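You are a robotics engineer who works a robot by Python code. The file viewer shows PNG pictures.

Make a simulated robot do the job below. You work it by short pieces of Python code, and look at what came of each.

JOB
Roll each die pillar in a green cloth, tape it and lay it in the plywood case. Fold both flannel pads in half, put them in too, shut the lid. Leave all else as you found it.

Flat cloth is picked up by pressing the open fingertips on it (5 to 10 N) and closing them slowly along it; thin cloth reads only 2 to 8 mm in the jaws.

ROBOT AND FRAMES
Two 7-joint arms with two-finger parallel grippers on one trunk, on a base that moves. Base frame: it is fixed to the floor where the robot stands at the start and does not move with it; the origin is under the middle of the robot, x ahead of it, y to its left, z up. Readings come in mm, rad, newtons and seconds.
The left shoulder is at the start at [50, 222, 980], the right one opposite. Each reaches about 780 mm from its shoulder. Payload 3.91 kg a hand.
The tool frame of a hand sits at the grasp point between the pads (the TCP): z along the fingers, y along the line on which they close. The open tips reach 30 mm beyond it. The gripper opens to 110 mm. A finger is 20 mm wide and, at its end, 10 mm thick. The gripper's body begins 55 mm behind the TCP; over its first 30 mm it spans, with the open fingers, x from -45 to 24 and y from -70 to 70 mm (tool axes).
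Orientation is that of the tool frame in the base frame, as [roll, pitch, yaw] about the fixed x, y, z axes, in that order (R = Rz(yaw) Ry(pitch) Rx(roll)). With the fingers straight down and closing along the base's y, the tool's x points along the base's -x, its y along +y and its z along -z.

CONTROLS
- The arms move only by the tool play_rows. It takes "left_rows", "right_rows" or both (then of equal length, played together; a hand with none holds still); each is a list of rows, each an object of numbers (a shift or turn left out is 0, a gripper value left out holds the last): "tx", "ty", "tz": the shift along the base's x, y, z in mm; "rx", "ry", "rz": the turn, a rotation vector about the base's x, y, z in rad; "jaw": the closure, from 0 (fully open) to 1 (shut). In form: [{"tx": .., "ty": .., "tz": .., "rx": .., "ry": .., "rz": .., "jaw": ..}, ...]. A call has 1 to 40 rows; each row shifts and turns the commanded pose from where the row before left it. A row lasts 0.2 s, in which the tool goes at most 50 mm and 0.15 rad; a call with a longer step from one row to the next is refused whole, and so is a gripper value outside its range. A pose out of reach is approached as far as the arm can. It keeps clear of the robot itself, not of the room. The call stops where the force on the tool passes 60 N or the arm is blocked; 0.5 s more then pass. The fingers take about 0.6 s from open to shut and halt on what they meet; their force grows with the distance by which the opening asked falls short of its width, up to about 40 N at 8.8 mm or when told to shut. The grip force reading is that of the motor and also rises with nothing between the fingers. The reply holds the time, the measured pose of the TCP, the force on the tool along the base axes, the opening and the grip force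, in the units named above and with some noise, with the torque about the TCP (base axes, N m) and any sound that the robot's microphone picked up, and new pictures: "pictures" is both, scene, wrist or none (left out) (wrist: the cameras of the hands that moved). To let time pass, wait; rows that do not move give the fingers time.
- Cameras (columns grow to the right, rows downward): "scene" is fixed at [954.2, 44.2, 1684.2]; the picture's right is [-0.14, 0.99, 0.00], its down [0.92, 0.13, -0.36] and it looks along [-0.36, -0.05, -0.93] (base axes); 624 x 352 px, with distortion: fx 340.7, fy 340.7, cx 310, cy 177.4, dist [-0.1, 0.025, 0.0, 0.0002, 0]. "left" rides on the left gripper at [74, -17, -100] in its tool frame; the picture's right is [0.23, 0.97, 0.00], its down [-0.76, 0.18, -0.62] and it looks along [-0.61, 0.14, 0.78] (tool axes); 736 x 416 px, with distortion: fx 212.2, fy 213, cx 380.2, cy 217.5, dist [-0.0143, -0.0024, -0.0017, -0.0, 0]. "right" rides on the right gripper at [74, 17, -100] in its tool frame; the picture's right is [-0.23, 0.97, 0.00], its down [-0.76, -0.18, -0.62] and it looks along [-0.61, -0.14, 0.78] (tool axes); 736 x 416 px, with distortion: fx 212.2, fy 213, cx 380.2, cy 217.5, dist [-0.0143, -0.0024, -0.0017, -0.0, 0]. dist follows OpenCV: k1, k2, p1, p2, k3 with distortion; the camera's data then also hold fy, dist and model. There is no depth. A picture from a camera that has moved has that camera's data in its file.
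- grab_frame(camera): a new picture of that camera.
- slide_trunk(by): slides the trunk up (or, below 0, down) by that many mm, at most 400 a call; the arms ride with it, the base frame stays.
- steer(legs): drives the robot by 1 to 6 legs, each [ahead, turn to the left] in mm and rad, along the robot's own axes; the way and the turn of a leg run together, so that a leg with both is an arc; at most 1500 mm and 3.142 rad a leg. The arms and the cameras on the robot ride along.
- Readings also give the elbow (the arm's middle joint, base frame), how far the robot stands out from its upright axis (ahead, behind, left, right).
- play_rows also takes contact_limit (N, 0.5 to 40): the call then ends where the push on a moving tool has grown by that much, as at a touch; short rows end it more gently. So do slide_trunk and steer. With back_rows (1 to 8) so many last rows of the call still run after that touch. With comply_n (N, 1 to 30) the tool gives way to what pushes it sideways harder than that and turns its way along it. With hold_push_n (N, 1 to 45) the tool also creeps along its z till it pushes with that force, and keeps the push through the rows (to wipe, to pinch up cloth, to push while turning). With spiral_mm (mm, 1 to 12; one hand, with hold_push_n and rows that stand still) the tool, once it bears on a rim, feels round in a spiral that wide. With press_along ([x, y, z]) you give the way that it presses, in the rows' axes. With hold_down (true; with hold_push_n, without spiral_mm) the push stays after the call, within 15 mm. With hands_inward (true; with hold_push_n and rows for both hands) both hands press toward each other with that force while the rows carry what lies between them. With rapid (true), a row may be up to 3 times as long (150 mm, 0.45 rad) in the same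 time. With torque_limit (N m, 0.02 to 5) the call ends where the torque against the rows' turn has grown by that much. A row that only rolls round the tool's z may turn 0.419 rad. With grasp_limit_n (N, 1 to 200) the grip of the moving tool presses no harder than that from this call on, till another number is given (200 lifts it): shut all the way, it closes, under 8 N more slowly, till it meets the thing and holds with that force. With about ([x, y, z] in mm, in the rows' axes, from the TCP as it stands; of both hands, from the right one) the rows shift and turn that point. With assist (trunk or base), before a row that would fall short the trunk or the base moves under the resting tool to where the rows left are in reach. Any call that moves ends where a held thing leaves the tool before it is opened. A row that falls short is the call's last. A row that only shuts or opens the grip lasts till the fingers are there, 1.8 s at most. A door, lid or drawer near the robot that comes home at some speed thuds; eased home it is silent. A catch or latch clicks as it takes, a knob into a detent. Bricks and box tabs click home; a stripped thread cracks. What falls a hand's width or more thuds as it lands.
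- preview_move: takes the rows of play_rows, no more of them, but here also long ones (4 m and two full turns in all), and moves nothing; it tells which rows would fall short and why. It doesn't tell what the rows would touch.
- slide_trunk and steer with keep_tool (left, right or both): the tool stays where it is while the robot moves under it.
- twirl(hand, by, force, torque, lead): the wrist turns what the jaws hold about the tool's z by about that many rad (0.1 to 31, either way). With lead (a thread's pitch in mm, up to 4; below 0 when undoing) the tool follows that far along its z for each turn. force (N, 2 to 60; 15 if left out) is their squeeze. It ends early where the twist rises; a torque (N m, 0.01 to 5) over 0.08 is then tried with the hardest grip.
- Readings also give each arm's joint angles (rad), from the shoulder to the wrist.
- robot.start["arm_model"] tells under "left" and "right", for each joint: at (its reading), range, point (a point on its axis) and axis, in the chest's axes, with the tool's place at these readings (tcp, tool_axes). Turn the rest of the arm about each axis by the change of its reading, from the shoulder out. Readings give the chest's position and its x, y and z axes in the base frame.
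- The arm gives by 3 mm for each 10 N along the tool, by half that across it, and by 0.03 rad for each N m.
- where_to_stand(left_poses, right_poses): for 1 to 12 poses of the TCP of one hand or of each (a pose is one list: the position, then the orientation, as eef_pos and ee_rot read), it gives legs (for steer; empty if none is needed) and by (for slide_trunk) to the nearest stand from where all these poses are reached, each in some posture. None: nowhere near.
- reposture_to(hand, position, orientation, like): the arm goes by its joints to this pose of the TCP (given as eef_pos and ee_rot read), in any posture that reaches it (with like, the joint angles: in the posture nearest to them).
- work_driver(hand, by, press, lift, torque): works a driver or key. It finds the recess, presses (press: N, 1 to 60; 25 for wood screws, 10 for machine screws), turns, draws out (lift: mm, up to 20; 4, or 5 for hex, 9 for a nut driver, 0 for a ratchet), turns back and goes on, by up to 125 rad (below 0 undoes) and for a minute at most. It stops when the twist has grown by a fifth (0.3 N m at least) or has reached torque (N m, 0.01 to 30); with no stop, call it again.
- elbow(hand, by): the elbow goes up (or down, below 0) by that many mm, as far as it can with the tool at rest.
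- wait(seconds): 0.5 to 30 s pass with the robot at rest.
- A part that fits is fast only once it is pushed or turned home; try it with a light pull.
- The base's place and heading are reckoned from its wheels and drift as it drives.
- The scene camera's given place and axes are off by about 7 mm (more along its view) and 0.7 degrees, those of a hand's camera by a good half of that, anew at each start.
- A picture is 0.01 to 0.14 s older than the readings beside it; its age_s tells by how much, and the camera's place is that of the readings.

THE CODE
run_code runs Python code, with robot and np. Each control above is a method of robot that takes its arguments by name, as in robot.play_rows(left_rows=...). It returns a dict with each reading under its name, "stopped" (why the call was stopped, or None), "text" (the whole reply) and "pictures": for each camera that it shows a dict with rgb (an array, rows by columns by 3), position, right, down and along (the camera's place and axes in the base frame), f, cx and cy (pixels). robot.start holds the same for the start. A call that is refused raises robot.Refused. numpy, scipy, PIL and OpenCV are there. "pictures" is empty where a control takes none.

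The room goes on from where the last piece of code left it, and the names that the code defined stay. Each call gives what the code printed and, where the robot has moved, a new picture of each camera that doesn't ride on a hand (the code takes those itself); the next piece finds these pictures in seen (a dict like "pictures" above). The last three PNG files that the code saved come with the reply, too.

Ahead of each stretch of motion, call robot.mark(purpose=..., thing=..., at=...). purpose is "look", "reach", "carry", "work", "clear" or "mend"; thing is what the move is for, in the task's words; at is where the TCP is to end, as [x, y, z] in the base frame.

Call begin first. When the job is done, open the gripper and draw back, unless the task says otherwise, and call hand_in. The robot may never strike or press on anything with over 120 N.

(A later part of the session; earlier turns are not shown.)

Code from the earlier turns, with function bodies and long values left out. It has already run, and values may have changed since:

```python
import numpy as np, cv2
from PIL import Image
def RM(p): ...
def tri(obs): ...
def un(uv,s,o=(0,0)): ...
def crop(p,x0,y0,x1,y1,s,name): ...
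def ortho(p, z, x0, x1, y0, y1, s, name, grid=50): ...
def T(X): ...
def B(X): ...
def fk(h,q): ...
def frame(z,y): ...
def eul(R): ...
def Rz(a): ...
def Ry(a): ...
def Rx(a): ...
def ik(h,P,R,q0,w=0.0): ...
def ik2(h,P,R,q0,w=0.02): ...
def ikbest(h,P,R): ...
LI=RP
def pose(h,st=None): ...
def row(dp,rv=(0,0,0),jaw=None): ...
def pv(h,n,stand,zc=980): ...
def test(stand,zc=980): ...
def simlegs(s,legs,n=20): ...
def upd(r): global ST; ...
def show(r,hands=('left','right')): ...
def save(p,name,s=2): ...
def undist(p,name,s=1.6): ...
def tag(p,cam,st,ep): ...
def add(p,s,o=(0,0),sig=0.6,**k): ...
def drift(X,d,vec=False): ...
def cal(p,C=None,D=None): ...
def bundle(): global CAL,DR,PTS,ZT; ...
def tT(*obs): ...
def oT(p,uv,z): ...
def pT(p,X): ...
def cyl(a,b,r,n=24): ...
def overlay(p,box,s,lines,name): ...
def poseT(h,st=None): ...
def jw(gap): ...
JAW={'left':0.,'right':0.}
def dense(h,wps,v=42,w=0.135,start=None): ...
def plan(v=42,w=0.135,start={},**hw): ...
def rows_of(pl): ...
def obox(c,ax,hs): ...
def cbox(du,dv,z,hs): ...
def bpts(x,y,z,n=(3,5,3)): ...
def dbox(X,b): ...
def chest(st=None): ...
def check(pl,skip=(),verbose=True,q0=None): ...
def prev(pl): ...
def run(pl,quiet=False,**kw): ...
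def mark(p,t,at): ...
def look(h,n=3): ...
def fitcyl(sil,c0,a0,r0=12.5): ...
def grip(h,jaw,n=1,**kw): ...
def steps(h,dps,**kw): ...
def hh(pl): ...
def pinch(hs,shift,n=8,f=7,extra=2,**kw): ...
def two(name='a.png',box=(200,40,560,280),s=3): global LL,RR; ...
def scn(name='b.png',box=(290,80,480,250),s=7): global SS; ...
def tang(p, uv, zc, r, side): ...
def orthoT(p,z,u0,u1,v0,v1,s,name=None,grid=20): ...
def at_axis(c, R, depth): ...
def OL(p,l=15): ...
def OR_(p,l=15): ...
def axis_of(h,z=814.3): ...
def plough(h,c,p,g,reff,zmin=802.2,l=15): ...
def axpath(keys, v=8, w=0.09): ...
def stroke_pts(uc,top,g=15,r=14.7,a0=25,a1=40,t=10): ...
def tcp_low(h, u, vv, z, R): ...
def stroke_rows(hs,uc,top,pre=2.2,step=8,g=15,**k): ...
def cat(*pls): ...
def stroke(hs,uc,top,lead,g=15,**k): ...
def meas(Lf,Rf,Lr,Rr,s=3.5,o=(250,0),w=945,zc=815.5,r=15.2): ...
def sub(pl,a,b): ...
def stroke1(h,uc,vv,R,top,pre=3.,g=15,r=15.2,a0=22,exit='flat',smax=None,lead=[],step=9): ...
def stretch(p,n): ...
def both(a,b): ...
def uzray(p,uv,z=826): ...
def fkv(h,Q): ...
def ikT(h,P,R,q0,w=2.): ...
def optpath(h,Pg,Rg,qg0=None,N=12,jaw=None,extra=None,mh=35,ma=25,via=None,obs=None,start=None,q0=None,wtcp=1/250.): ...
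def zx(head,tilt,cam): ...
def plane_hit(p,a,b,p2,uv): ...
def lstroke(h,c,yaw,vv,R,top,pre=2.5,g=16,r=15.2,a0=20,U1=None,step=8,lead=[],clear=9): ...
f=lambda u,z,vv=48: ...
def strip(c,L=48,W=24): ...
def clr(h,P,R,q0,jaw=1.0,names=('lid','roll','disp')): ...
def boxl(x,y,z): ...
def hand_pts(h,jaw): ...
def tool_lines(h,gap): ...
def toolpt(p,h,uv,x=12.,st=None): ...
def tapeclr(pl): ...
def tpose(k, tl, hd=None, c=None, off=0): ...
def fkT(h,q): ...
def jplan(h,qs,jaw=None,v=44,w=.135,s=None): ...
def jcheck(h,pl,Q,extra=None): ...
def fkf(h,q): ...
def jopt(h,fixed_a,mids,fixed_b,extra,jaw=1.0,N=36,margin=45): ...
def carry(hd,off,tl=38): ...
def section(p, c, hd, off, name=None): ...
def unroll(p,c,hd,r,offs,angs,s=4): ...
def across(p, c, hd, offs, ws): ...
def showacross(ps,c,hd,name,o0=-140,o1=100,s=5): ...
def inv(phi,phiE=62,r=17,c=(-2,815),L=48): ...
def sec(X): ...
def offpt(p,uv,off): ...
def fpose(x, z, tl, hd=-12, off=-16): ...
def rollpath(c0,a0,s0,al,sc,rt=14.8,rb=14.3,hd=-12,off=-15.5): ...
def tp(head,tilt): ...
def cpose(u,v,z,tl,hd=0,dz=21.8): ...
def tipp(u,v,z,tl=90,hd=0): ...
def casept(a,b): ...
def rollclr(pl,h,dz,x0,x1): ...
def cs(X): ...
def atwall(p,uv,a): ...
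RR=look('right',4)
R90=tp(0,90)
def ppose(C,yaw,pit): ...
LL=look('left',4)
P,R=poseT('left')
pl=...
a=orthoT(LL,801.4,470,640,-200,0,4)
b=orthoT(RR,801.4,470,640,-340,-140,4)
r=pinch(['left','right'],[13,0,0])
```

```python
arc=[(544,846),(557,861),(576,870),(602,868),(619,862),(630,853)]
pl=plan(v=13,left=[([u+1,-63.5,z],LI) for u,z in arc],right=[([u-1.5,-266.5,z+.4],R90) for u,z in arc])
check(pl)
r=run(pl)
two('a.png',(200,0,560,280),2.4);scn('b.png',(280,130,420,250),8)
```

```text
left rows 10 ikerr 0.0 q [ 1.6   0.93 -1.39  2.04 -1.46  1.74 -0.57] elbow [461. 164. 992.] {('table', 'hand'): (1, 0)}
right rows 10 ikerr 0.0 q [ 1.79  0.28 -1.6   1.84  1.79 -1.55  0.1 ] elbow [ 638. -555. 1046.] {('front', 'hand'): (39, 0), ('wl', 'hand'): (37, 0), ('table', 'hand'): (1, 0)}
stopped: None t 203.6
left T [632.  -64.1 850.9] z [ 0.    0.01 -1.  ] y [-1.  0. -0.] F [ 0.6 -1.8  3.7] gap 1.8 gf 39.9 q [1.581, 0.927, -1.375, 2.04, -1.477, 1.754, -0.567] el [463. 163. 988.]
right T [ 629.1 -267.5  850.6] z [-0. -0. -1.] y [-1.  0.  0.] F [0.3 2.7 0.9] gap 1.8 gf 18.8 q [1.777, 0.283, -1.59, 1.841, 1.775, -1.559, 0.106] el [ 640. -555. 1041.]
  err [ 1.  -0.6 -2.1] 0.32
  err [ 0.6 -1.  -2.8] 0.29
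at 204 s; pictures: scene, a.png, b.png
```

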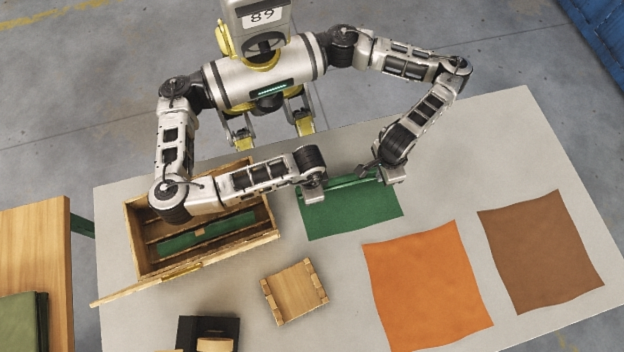

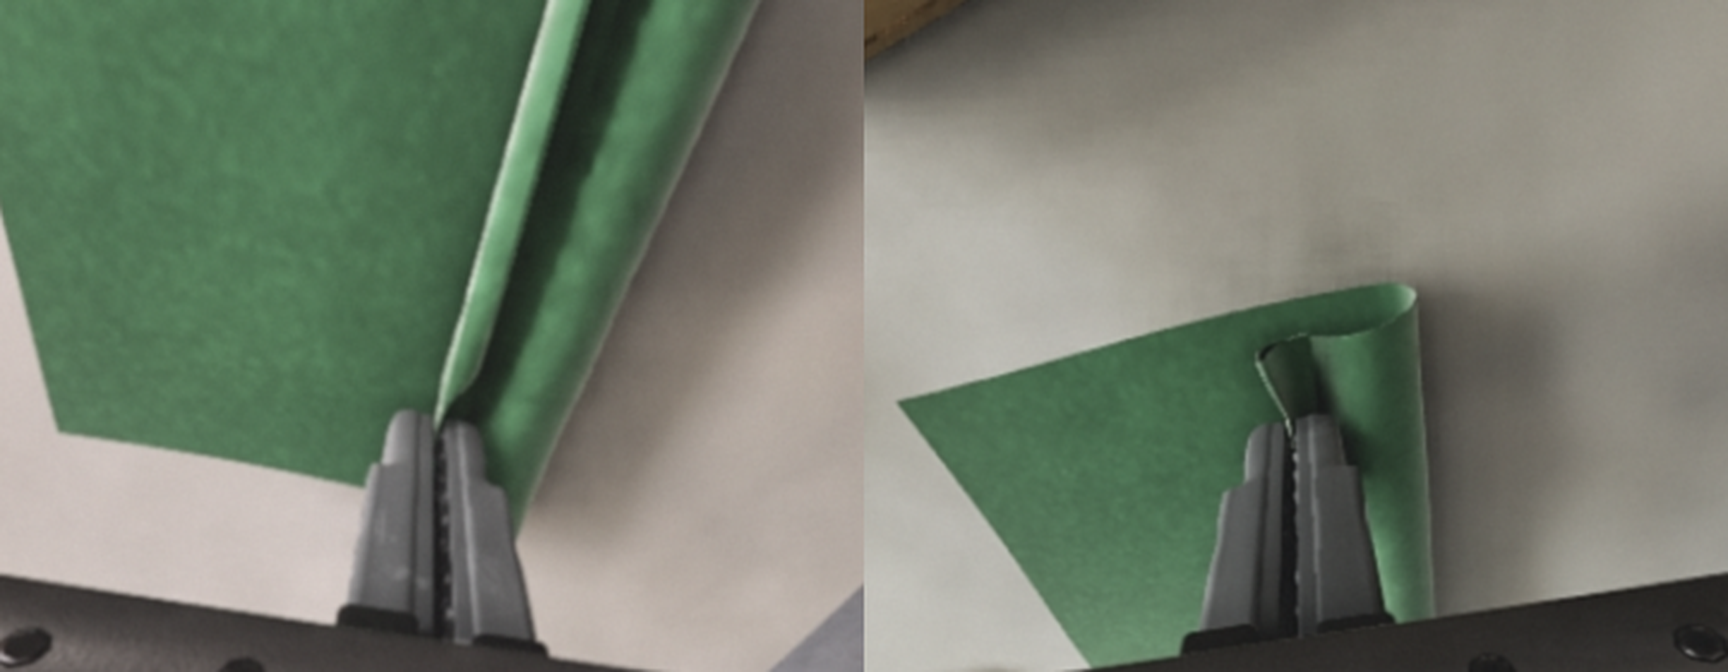

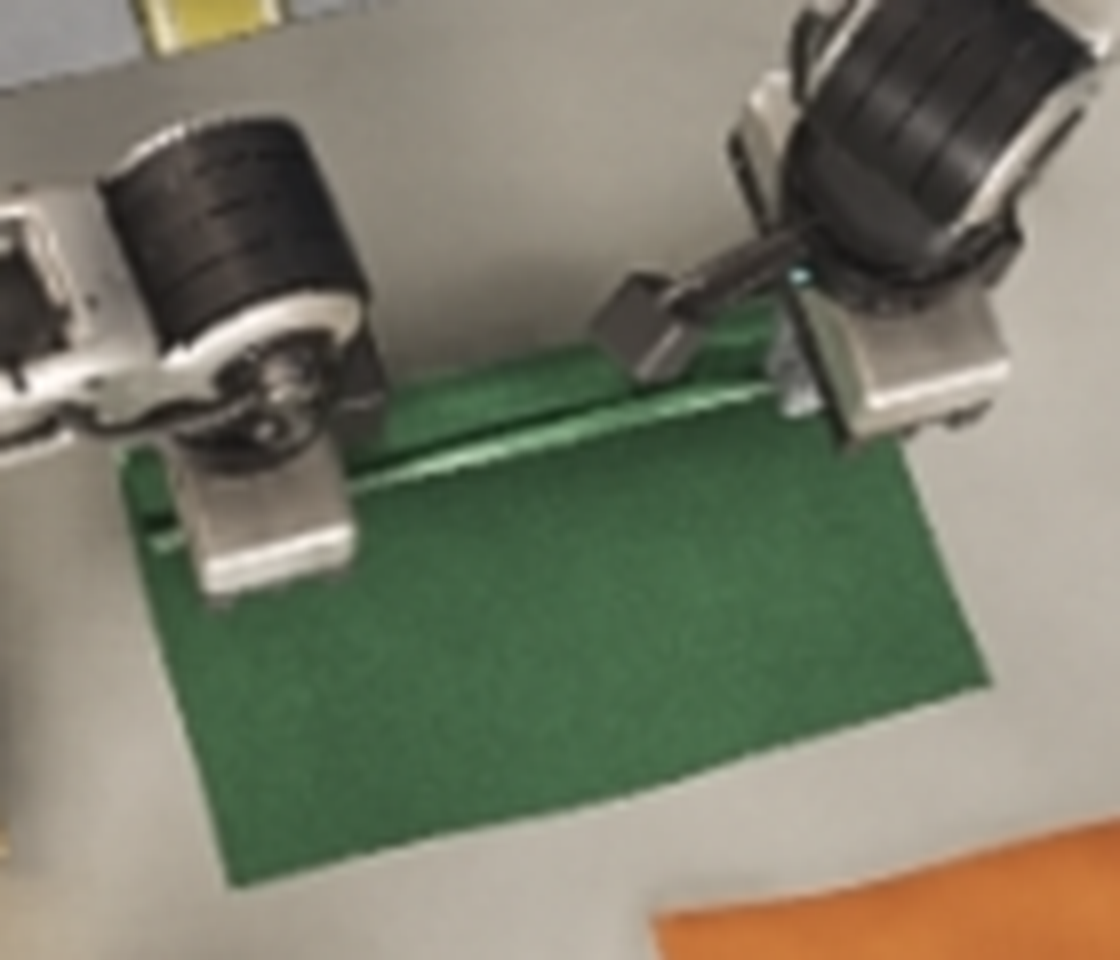

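```python
print(tang(LL,un((757,2),2.4,(200,0)),813.8,13.3,1),tang(LL,un((560,430),2.4,(200,0)),813.8,13.3,1),tang(RR,un((1432-864,600),2.4,(200,0)),813.8,13.3,1))
OR2=Rx(15)@R90;VC=-165
HV={'left':(VC+74,OL(0,15)),'right':(VC-74,OR2)}
W={}
for h,sg in (('left',1),('right',-1)):
    P,R=poseT(h)
    W[h]=[(P+[8,0,1],R,jw(20),4),(P+[12,0,22],R,None,10),(tcp_low(h,612,VC+sg*82,846,Rx(-sg*10)@R),Rx(-sg*10)@R,jw(16),14),(tcp_low(h,588,HV[h][0],838,HV[h][1]),HV[h][1],None,12)]
pl=plan(v=14,**W);check(pl);hh(pl)
mark('work','second die pillar',pl['left'][0][-1])
r=run(pl)
two('a.png',(200,0,560,280),2.4);scn('b.png',(280,130,420,250),8)
RC=np.array([604,VC,813.8]);HD=0
showacross([RR,LL],RC,HD,'c.png',-140,140,4)
```

```text
[ 607.7 -165.5] [610.  -73.4] [ 608.6 -189.3]
left rows 10 ikerr 0.0 q [ 1.54  1.1  -1.26  2.19 -1.28  1.59 -0.56] elbow [418. 188. 983.] {('table', 'hand'): (20, 0)}
right rows 10 ikerr 0.0 q [ 1.75  0.37 -1.49  2.05  1.72 -1.37  0.24] elbow [ 637. -580. 1034.] {('wl', 'hand'): (42, 10), ('table', 'hand'): (20, 0)}
hand-hand [66. 66. 66. 66. 66. 68. 70. 69. 72. 76. 79.]
stopped: None t 206.0
left T [587.5 -82.8 869.3] z [-0.   -0.26 -0.97] y [-1. -0.  0.] F [0.5 1.9 2.1] gap 16.8 gf 0.1 q [1.548, 1.101, -1.271, 2.192, -1.274, 1.585, -0.564] el [418. 189. 984.]
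right T [ 587.9 -245.8  870.3] z [ 0.    0.25 -0.97] y [-1.    0.01  0.  ] F [1.  1.2 0.7] gap 16.8 gf 0.0 q [1.763, 0.36, -1.497, 2.04, 1.733, -1.365, 0.251] el [ 637. -578. 1037.]
  err [-0.5  0.4 -0.3] 0.22
  err [-0.1  1.   0.7] 0.46
view angle -13.5 dist 136
view angle -0.0 dist 166
at 206 s; pictures: scene, a.png, b.png, c.png
```

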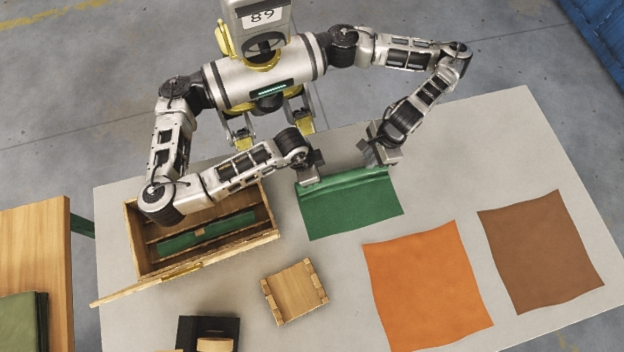

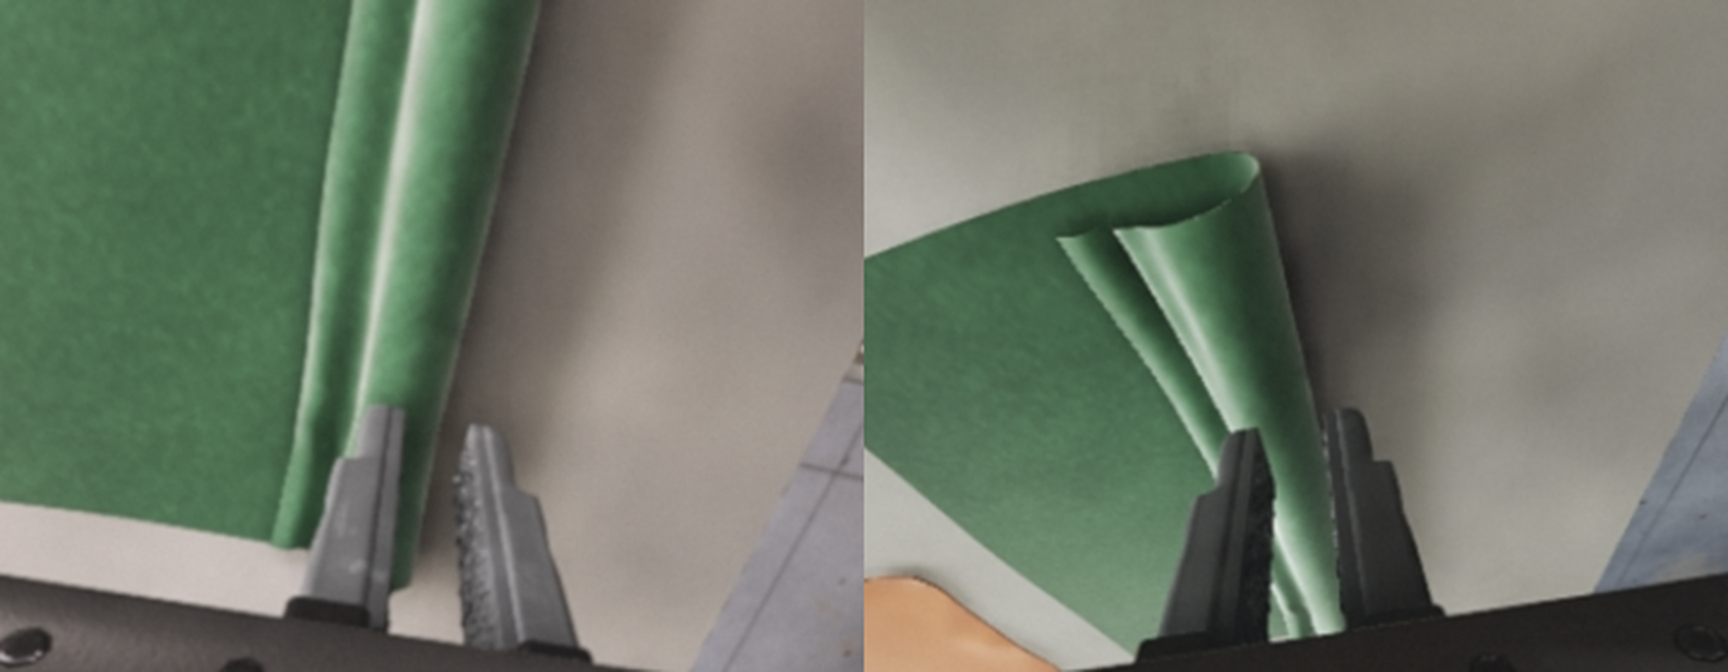

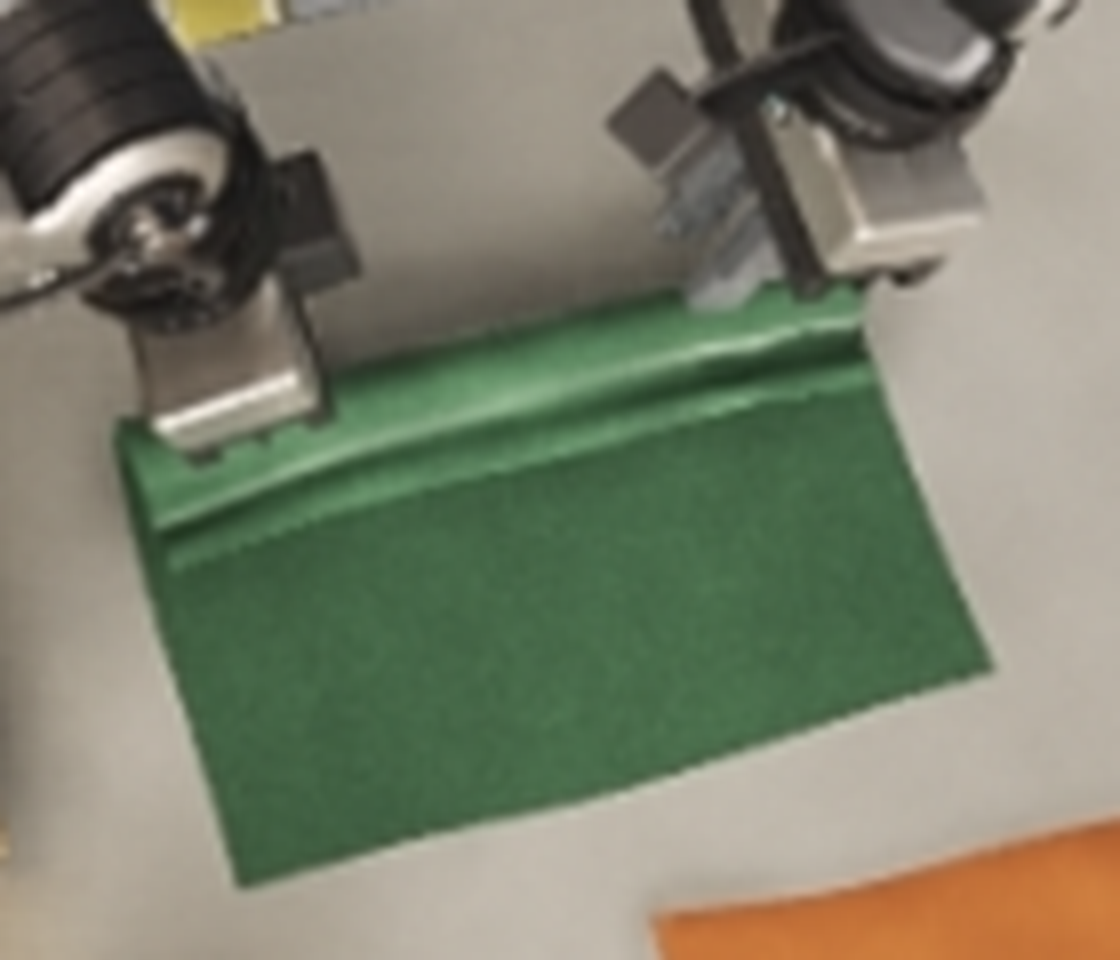

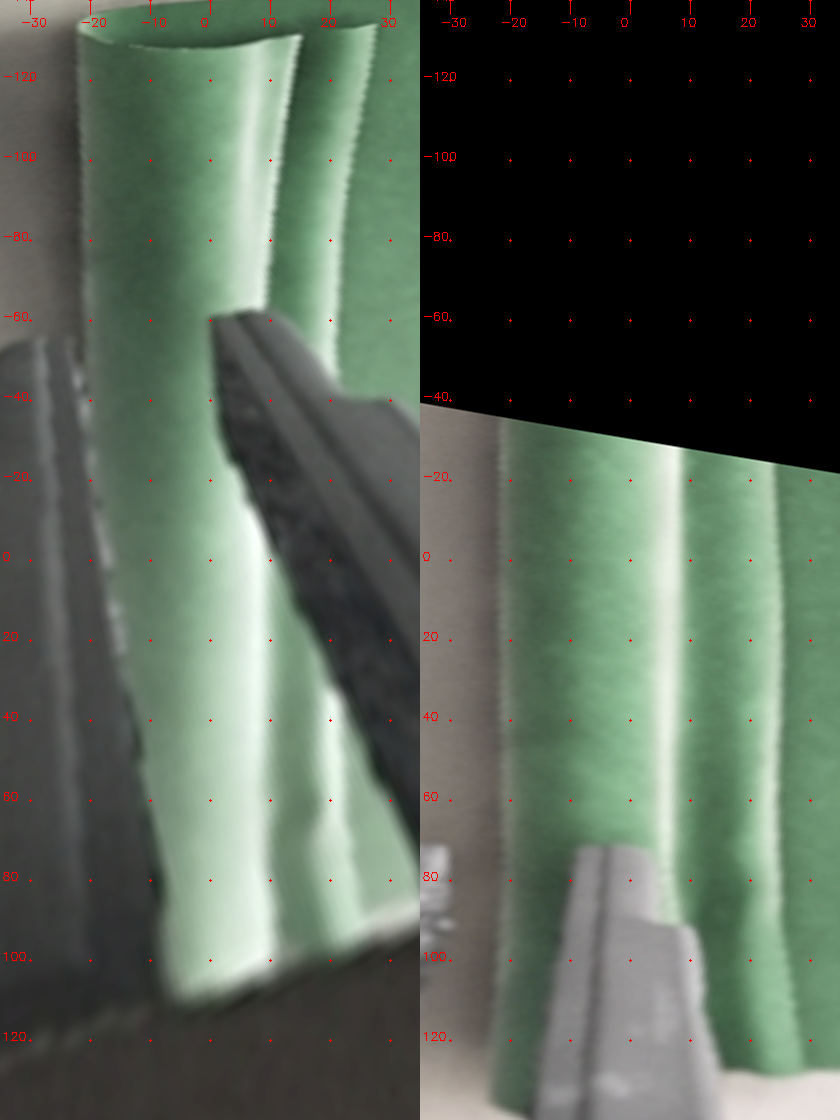

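```python
def strk(ucs,top,g=16,pre=2.5,a0=20,a1=20,r=14.2,upto=None,frm=None,step=7,t=9):
    out={}
    for h in ucs:
        pts,s=stroke_pts(ucs[h],top-pre,g=g,r=r,a0=a0,a1=a1,t=t)
        seat=pts[11,0]
        u0=pts[0,0] if frm is None else seat;u1=pts[-1,0] if upto is None else seat
        n=int(np.ceil((u1-u0)/step));U=np.linspace(u0,u1,n+1);Z=np.interp(U,pts[:,0],pts[:,1])
        out[h]=(np.array([tcp_low(h,u,HV[h][0],z,HV[h][1]) for u,z in zip(U,Z)]),np.array([HV[h][1]]*len(U)),np.full(len(U),jw(g)))
    return out,s
S_,s=strk({'left':597.7,'right':597.7},826.8,r=13.6);print(s,S_['left'][0][[0,-1]])
p0=plan(v=8,**{h:[(S_[h][0][0]+[.5,0,7],HV[h][1]),(S_[h][0][0],HV[h][1],None,4)] for h in S_})
pl=cat(p0,S_);check(pl)
r=run(pl)
two('a.png',(200,0,560,280),2.4);scn('b.png',(280,130,420,250),8)
RC=np.array([597.7+s,VC,813.8]);showacross([RR,LL],RC,HD,'c.png',-140,140,4);print(RC)
```

```text
44.59998910431456 [[576.05 -83.24 855.05]
 [663.95 -83.24 855.05]]
left rows 18 ikerr 0.0 q [ 1.52  0.93 -1.32  1.89 -1.36  1.58 -0.7 ] elbow [463. 164. 977.] {('table', 'hand'): (22, 11)}
right rows 18 ikerr 0.0 q [ 1.7   0.38 -1.53  1.81  1.72 -1.37 -0.02] elbow [ 639. -583. 1019.] {('lid', 'arm'): (44, 18), ('front', 'hand'): (43, 5), ('wl', 'hand'): (25, 18), ('table', 'hand'): (22, 11)}
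stopped: None t 210.0
left T [663.9 -82.9 857.2] z [-0.01 -0.26 -0.96] y [-1.    0.    0.01] F [1.4 0.1 8. ] gap 15.7 gf 0.1 q [1.536, 0.929, -1.326, 1.885, -1.342, 1.585, -0.709] el [462. 164. 979.]
right T [ 663.6 -247.4  858.1] z [ 0.    0.26 -0.96] y [-1.   -0.01 -0.  ] F [1.3 1.1 8. ] gap 15.7 gf 0.0 q [1.705, 0.382, -1.524, 1.808, 1.721, -1.368, -0.024] el [ 639. -584. 1019.]
  err [-0.   0.3  2.2] 0.43
  err [-0.4 -0.6  3.1] 0.42
view angle 3.0 dist 119
view angle 14.0 dist 159
[ 642.3 -165.   813.8]
at 210 s; pictures: scene, a.png, b.png, c.png
```

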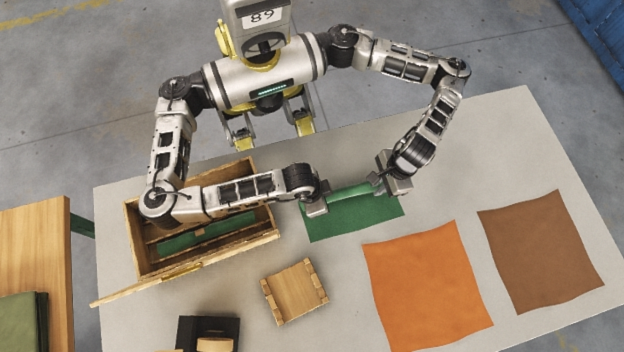

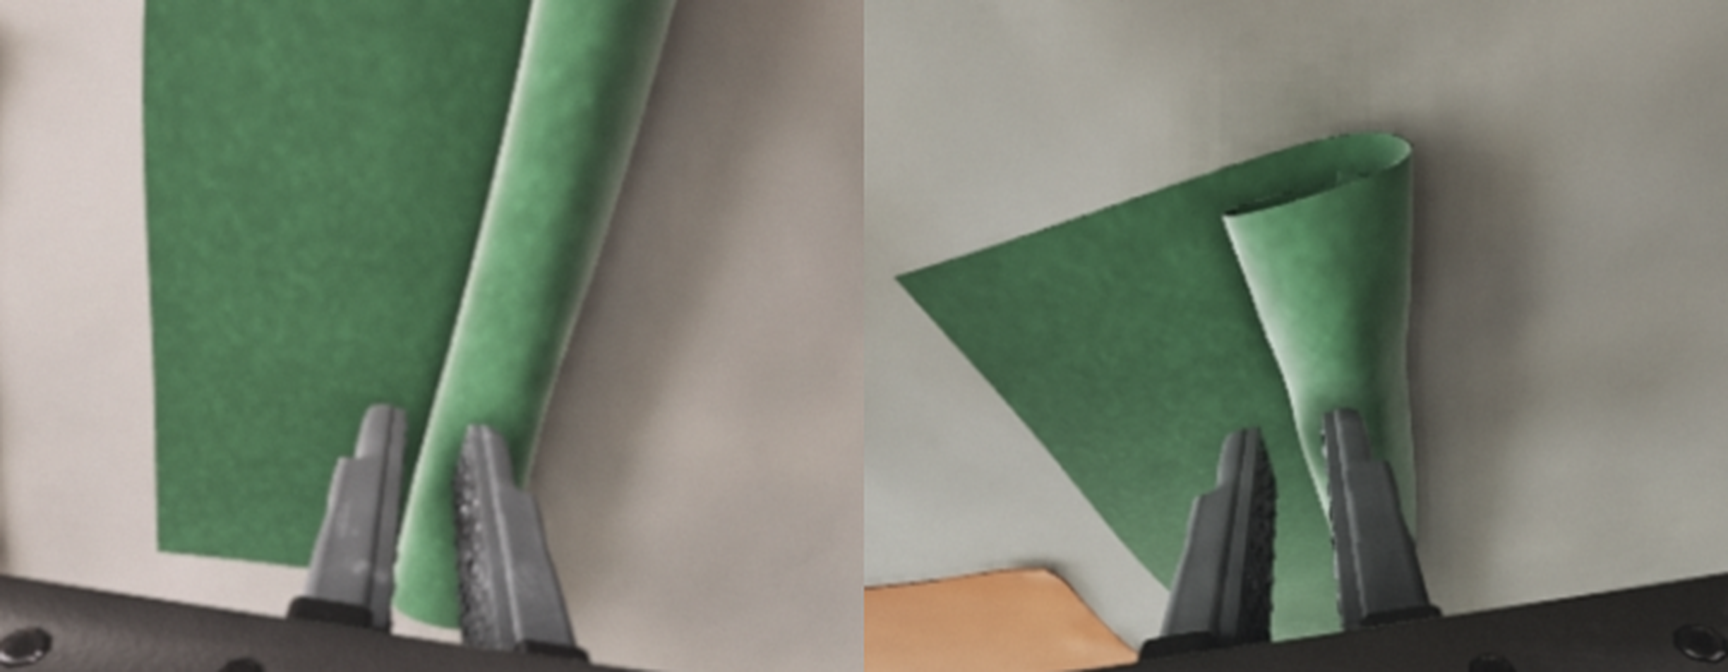

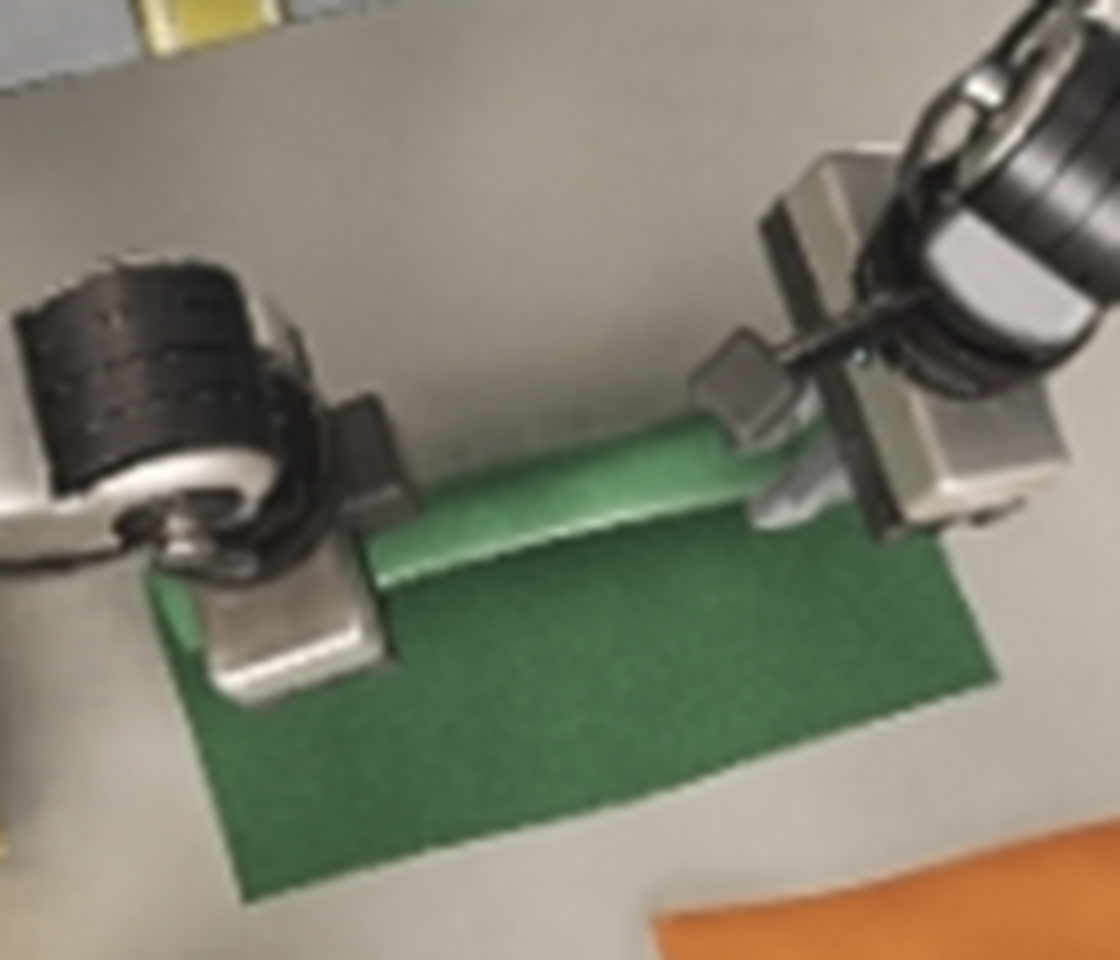

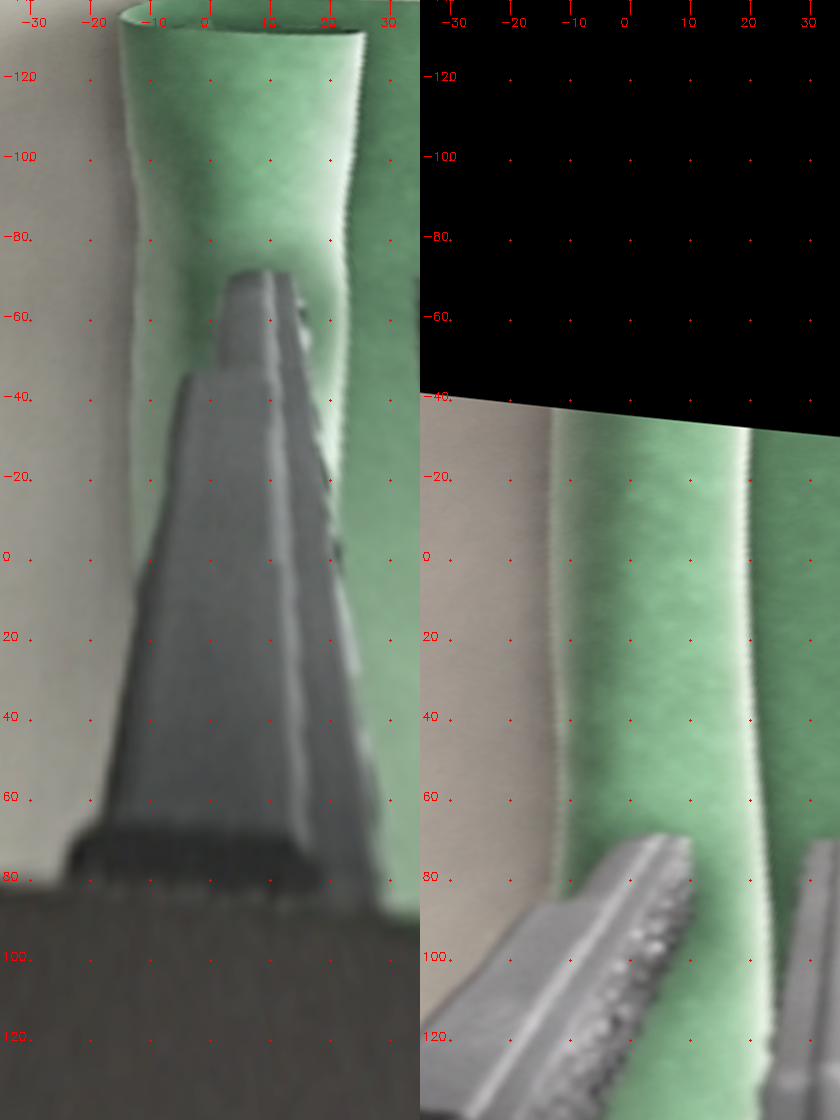

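```python
def endof(pl): return {h:(pl[h][0][-1],pl[h][1][-1]) for h in pl}
def hold(st,h,n): return (np.array([st[h][0]]*(n+1)),np.array([st[h][1]]*(n+1)),np.full(n+1,JAW[h]))
def reset(st,S_,order=('left','right'),lift=11):
    st=dict(st);parts=[]
    for h in order:
        A=st[h][0];E=S_[h][0][0];o='right' if h=='left' else 'left';zt=max(A[2],E[2])+lift
        P=np.array([A,[A[0]-1,A[1],zt-2],[(A[0]+E[0])/2,E[1],zt+1],[E[0],E[1],zt-1],[E[0],E[1],E[2]+3.5],E])
        parts.append({h:(P,np.array([st[h][1]]*6),np.full(6,JAW[h])),o:hold(st,o,5)});st[h]=(E,st[h][1])
    return cat(*[{k:p[k] for k in ('left','right')} for p in parts])
last=endof(pl)
S2,s=strk({'left':644,'right':644},827.6,r=14,upto='seat')
pl=cat(reset(last,S2),S2);check(pl)
r=run(pl)
two('a.png',(200,0,560,280),2.4);scn('b.png',(280,130,420,250),8)
RC=np.array([644+s/2,VC,814.3]);showacross([RR,LL],RC,HD,'c.png',-140,140,4);print(RC)
```

```text
left rows 17 ikerr 0.0 q [ 1.53  0.92 -1.33  1.88 -1.35  1.58 -0.71] elbow [464. 163. 978.] {('table', 'hand'): (22, 17)}
right rows 17 ikerr 0.0 q [ 1.7   0.38 -1.53  1.79  1.72 -1.37 -0.03] elbow [ 639. -583. 1018.] {('lid', 'arm'): (42, 17), ('back', 'hand'): (44, 17), ('wl', 'hand'): (24, 17), ('table', 'hand'): (22, 17)}
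stopped: None t 213.8
left T [665.9 -83.1 857. ] z [ 0.   -0.26 -0.96] y [-1. -0. -0.] F [0.  0.6 6.7] gap 16.1 gf 0.1 q [1.52, 0.923, -1.309, 1.88, -1.354, 1.588, -0.71] el [464. 163. 976.]
right T [ 666.1 -247.1  858.4] z [ 0.01  0.27 -0.96] y [-1.   -0.01 -0.01] F [0.4 0.2 8.1] gap 16.1 gf 0.0 q [1.703, 0.38, -1.524, 1.801, 1.716, -1.368, -0.03] el [ 639. -584. 1020.]
  err [-0.5  0.2  2.8] 0.31
  err [-0.3 -0.4  4.2] 0.64
view angle -7.6 dist 120
view angle 6.0 dist 154
[ 666.4 -165.   814.3]
at 222 s; pictures: scene, a.png, b.png, c.png
```

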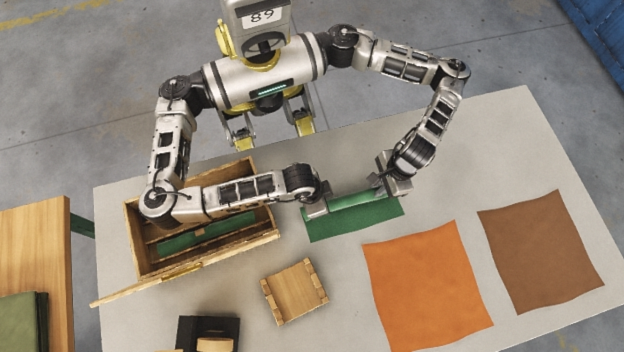

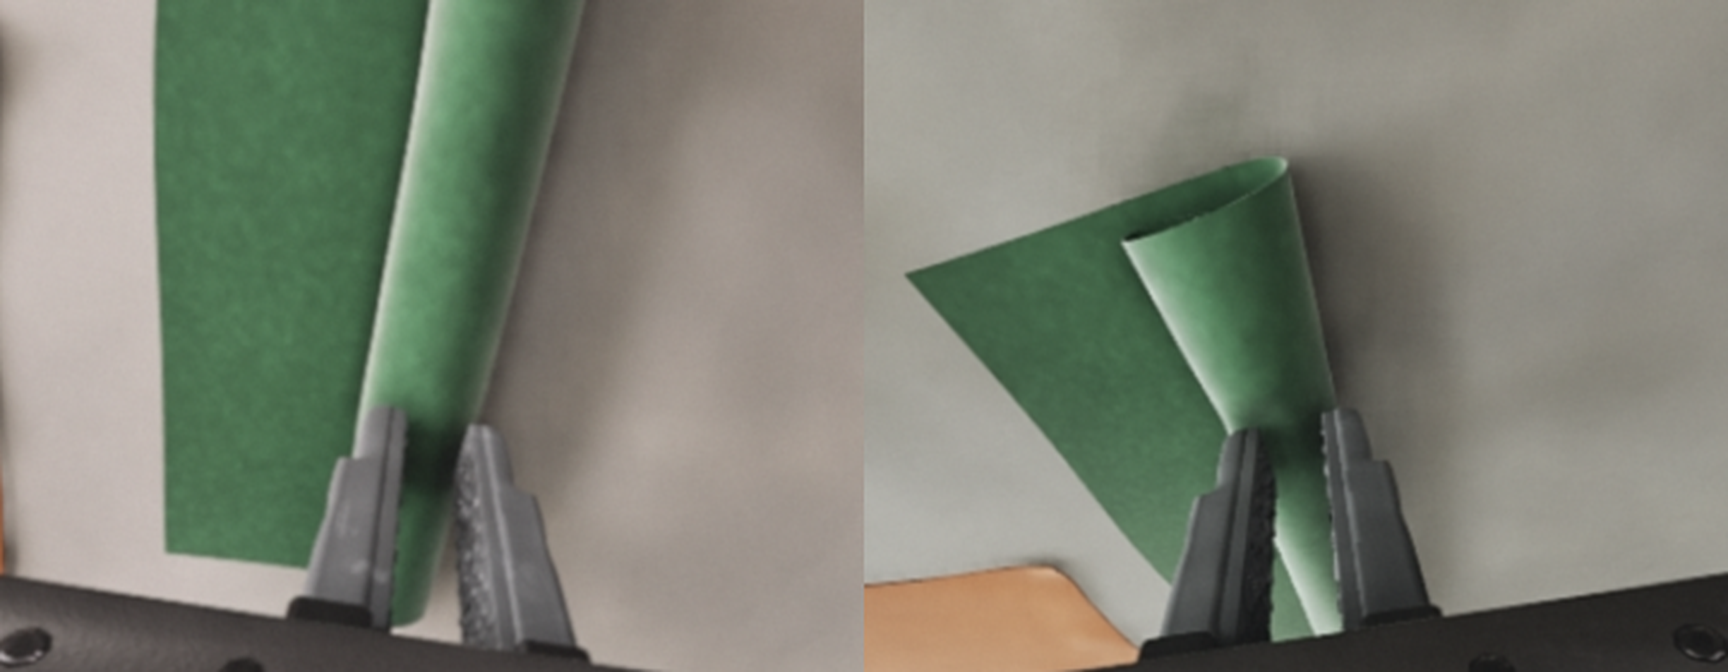

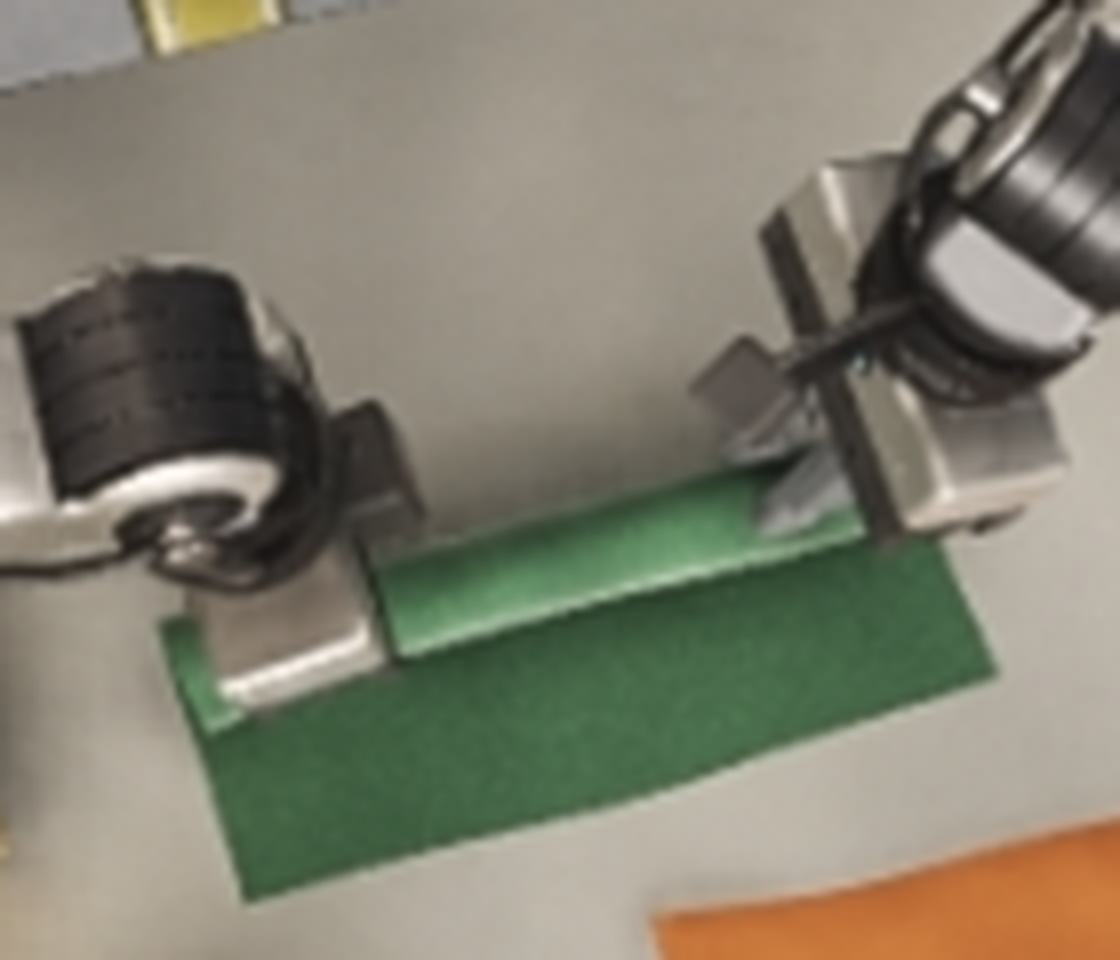

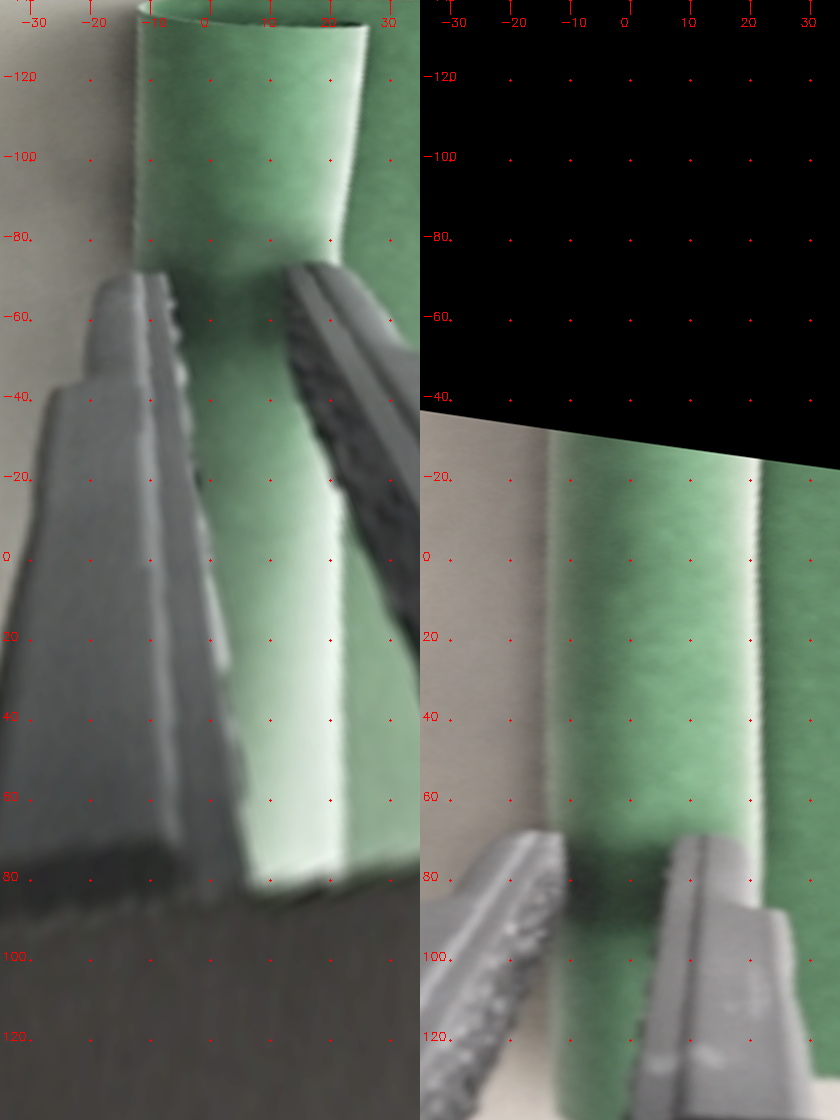

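```python
last=endof(pl)
W={h:[(tcp_low(h,668,HV[h][0],826,HV[h][1]),None,jw(24),3),(tcp_low(h,669,HV[h][0],822,HV[h][1]),None,jw(38),3),(tcp_low(h,668.5,HV[h][0],808,HV[h][1]),None,jw(38),6)] for h in HV}
pl=plan(v=6,start=last,**W);r=run(pl,quiet=True)
r=grip(['left','right'],jw(22),3)
last=endof(pl)
pl=plan(v=16,start=last,**{h:[(last[h][0]+[-90,0,0.8],None)] for h in HV});check(pl)
r=run(pl)
two('a.png',(200,0,560,280),2.4);scn('b.png',(280,130,420,250),8)
RC=np.array([578.5,VC,814.3]);showacross([RR,LL],RC,HD,'c.png',-140,140,4)
print([oT(LL,uv,801.4).round(0) for uv in []])
```

```text
stopped: None t 228.0
left T [668.2 -83.  839.4] z [-0.01 -0.26 -0.97] y [-1.    0.    0.01] F [ 0.3 -0.2  2. ] gap 26.9 gf 22.1 q [1.487, 0.92, -1.328, 1.876, -1.384, 1.562, -0.723] el [464. 162. 970.]
right T [ 668.5 -247.3  839.3] z [ 0.    0.27 -0.96] y [-1. -0. -0.] F [2.1 1.5 1.7] gap 26.9 gf 19.8 q [1.681, 0.384, -1.562, 1.805, 1.686, -1.326, -0.033] el [ 639. -585. 1013.]
left rows 7 ikerr 0.0 q [ 1.48  1.14 -1.3   2.25 -1.34  1.52 -0.57] elbow [407. 193. 974.] {('table', 'hand'): (8, 4)}
right rows 7 ikerr 0.0 q [ 1.72  0.36 -1.56  2.09  1.65 -1.31  0.29] elbow [ 639. -578. 1025.] {('lid', 'arm'): (37, 0), ('front', 'hand'): (39, 7), ('back', 'hand'): (38, 0), ('wl', 'hand'): (15, 0), ('table', 'hand'): (8, 4)}
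stopped: None t 229.8
left T [578.2 -83.3 839.8] z [-0.01 -0.26 -0.96] y [-1.    0.    0.01] F [ 1.2 -0.8  1.2] gap 26.9 gf 22.2 q [1.487, 1.138, -1.314, 2.243, -1.333, 1.517, -0.572] el [408. 193. 975.]
right T [ 578.4 -247.5  839.4] z [ 0.01  0.27 -0.96] y [-1.    0.   -0.01] F [ 1.7  2.6 -0.7] gap 26.9 gf 19.7 q [1.723, 0.368, -1.562, 2.105, 1.642, -1.295, 0.293] el [ 639. -580. 1025.]
  err [-0.3 -0.1 -0.6] 0.52
  err [-0.1 -0.7 -1. ] 0.61
view angle -9.0 dist 101
view angle 7.2 dist 137
[]
at 230 s; pictures: scene, a.png, b.png, c.png
```

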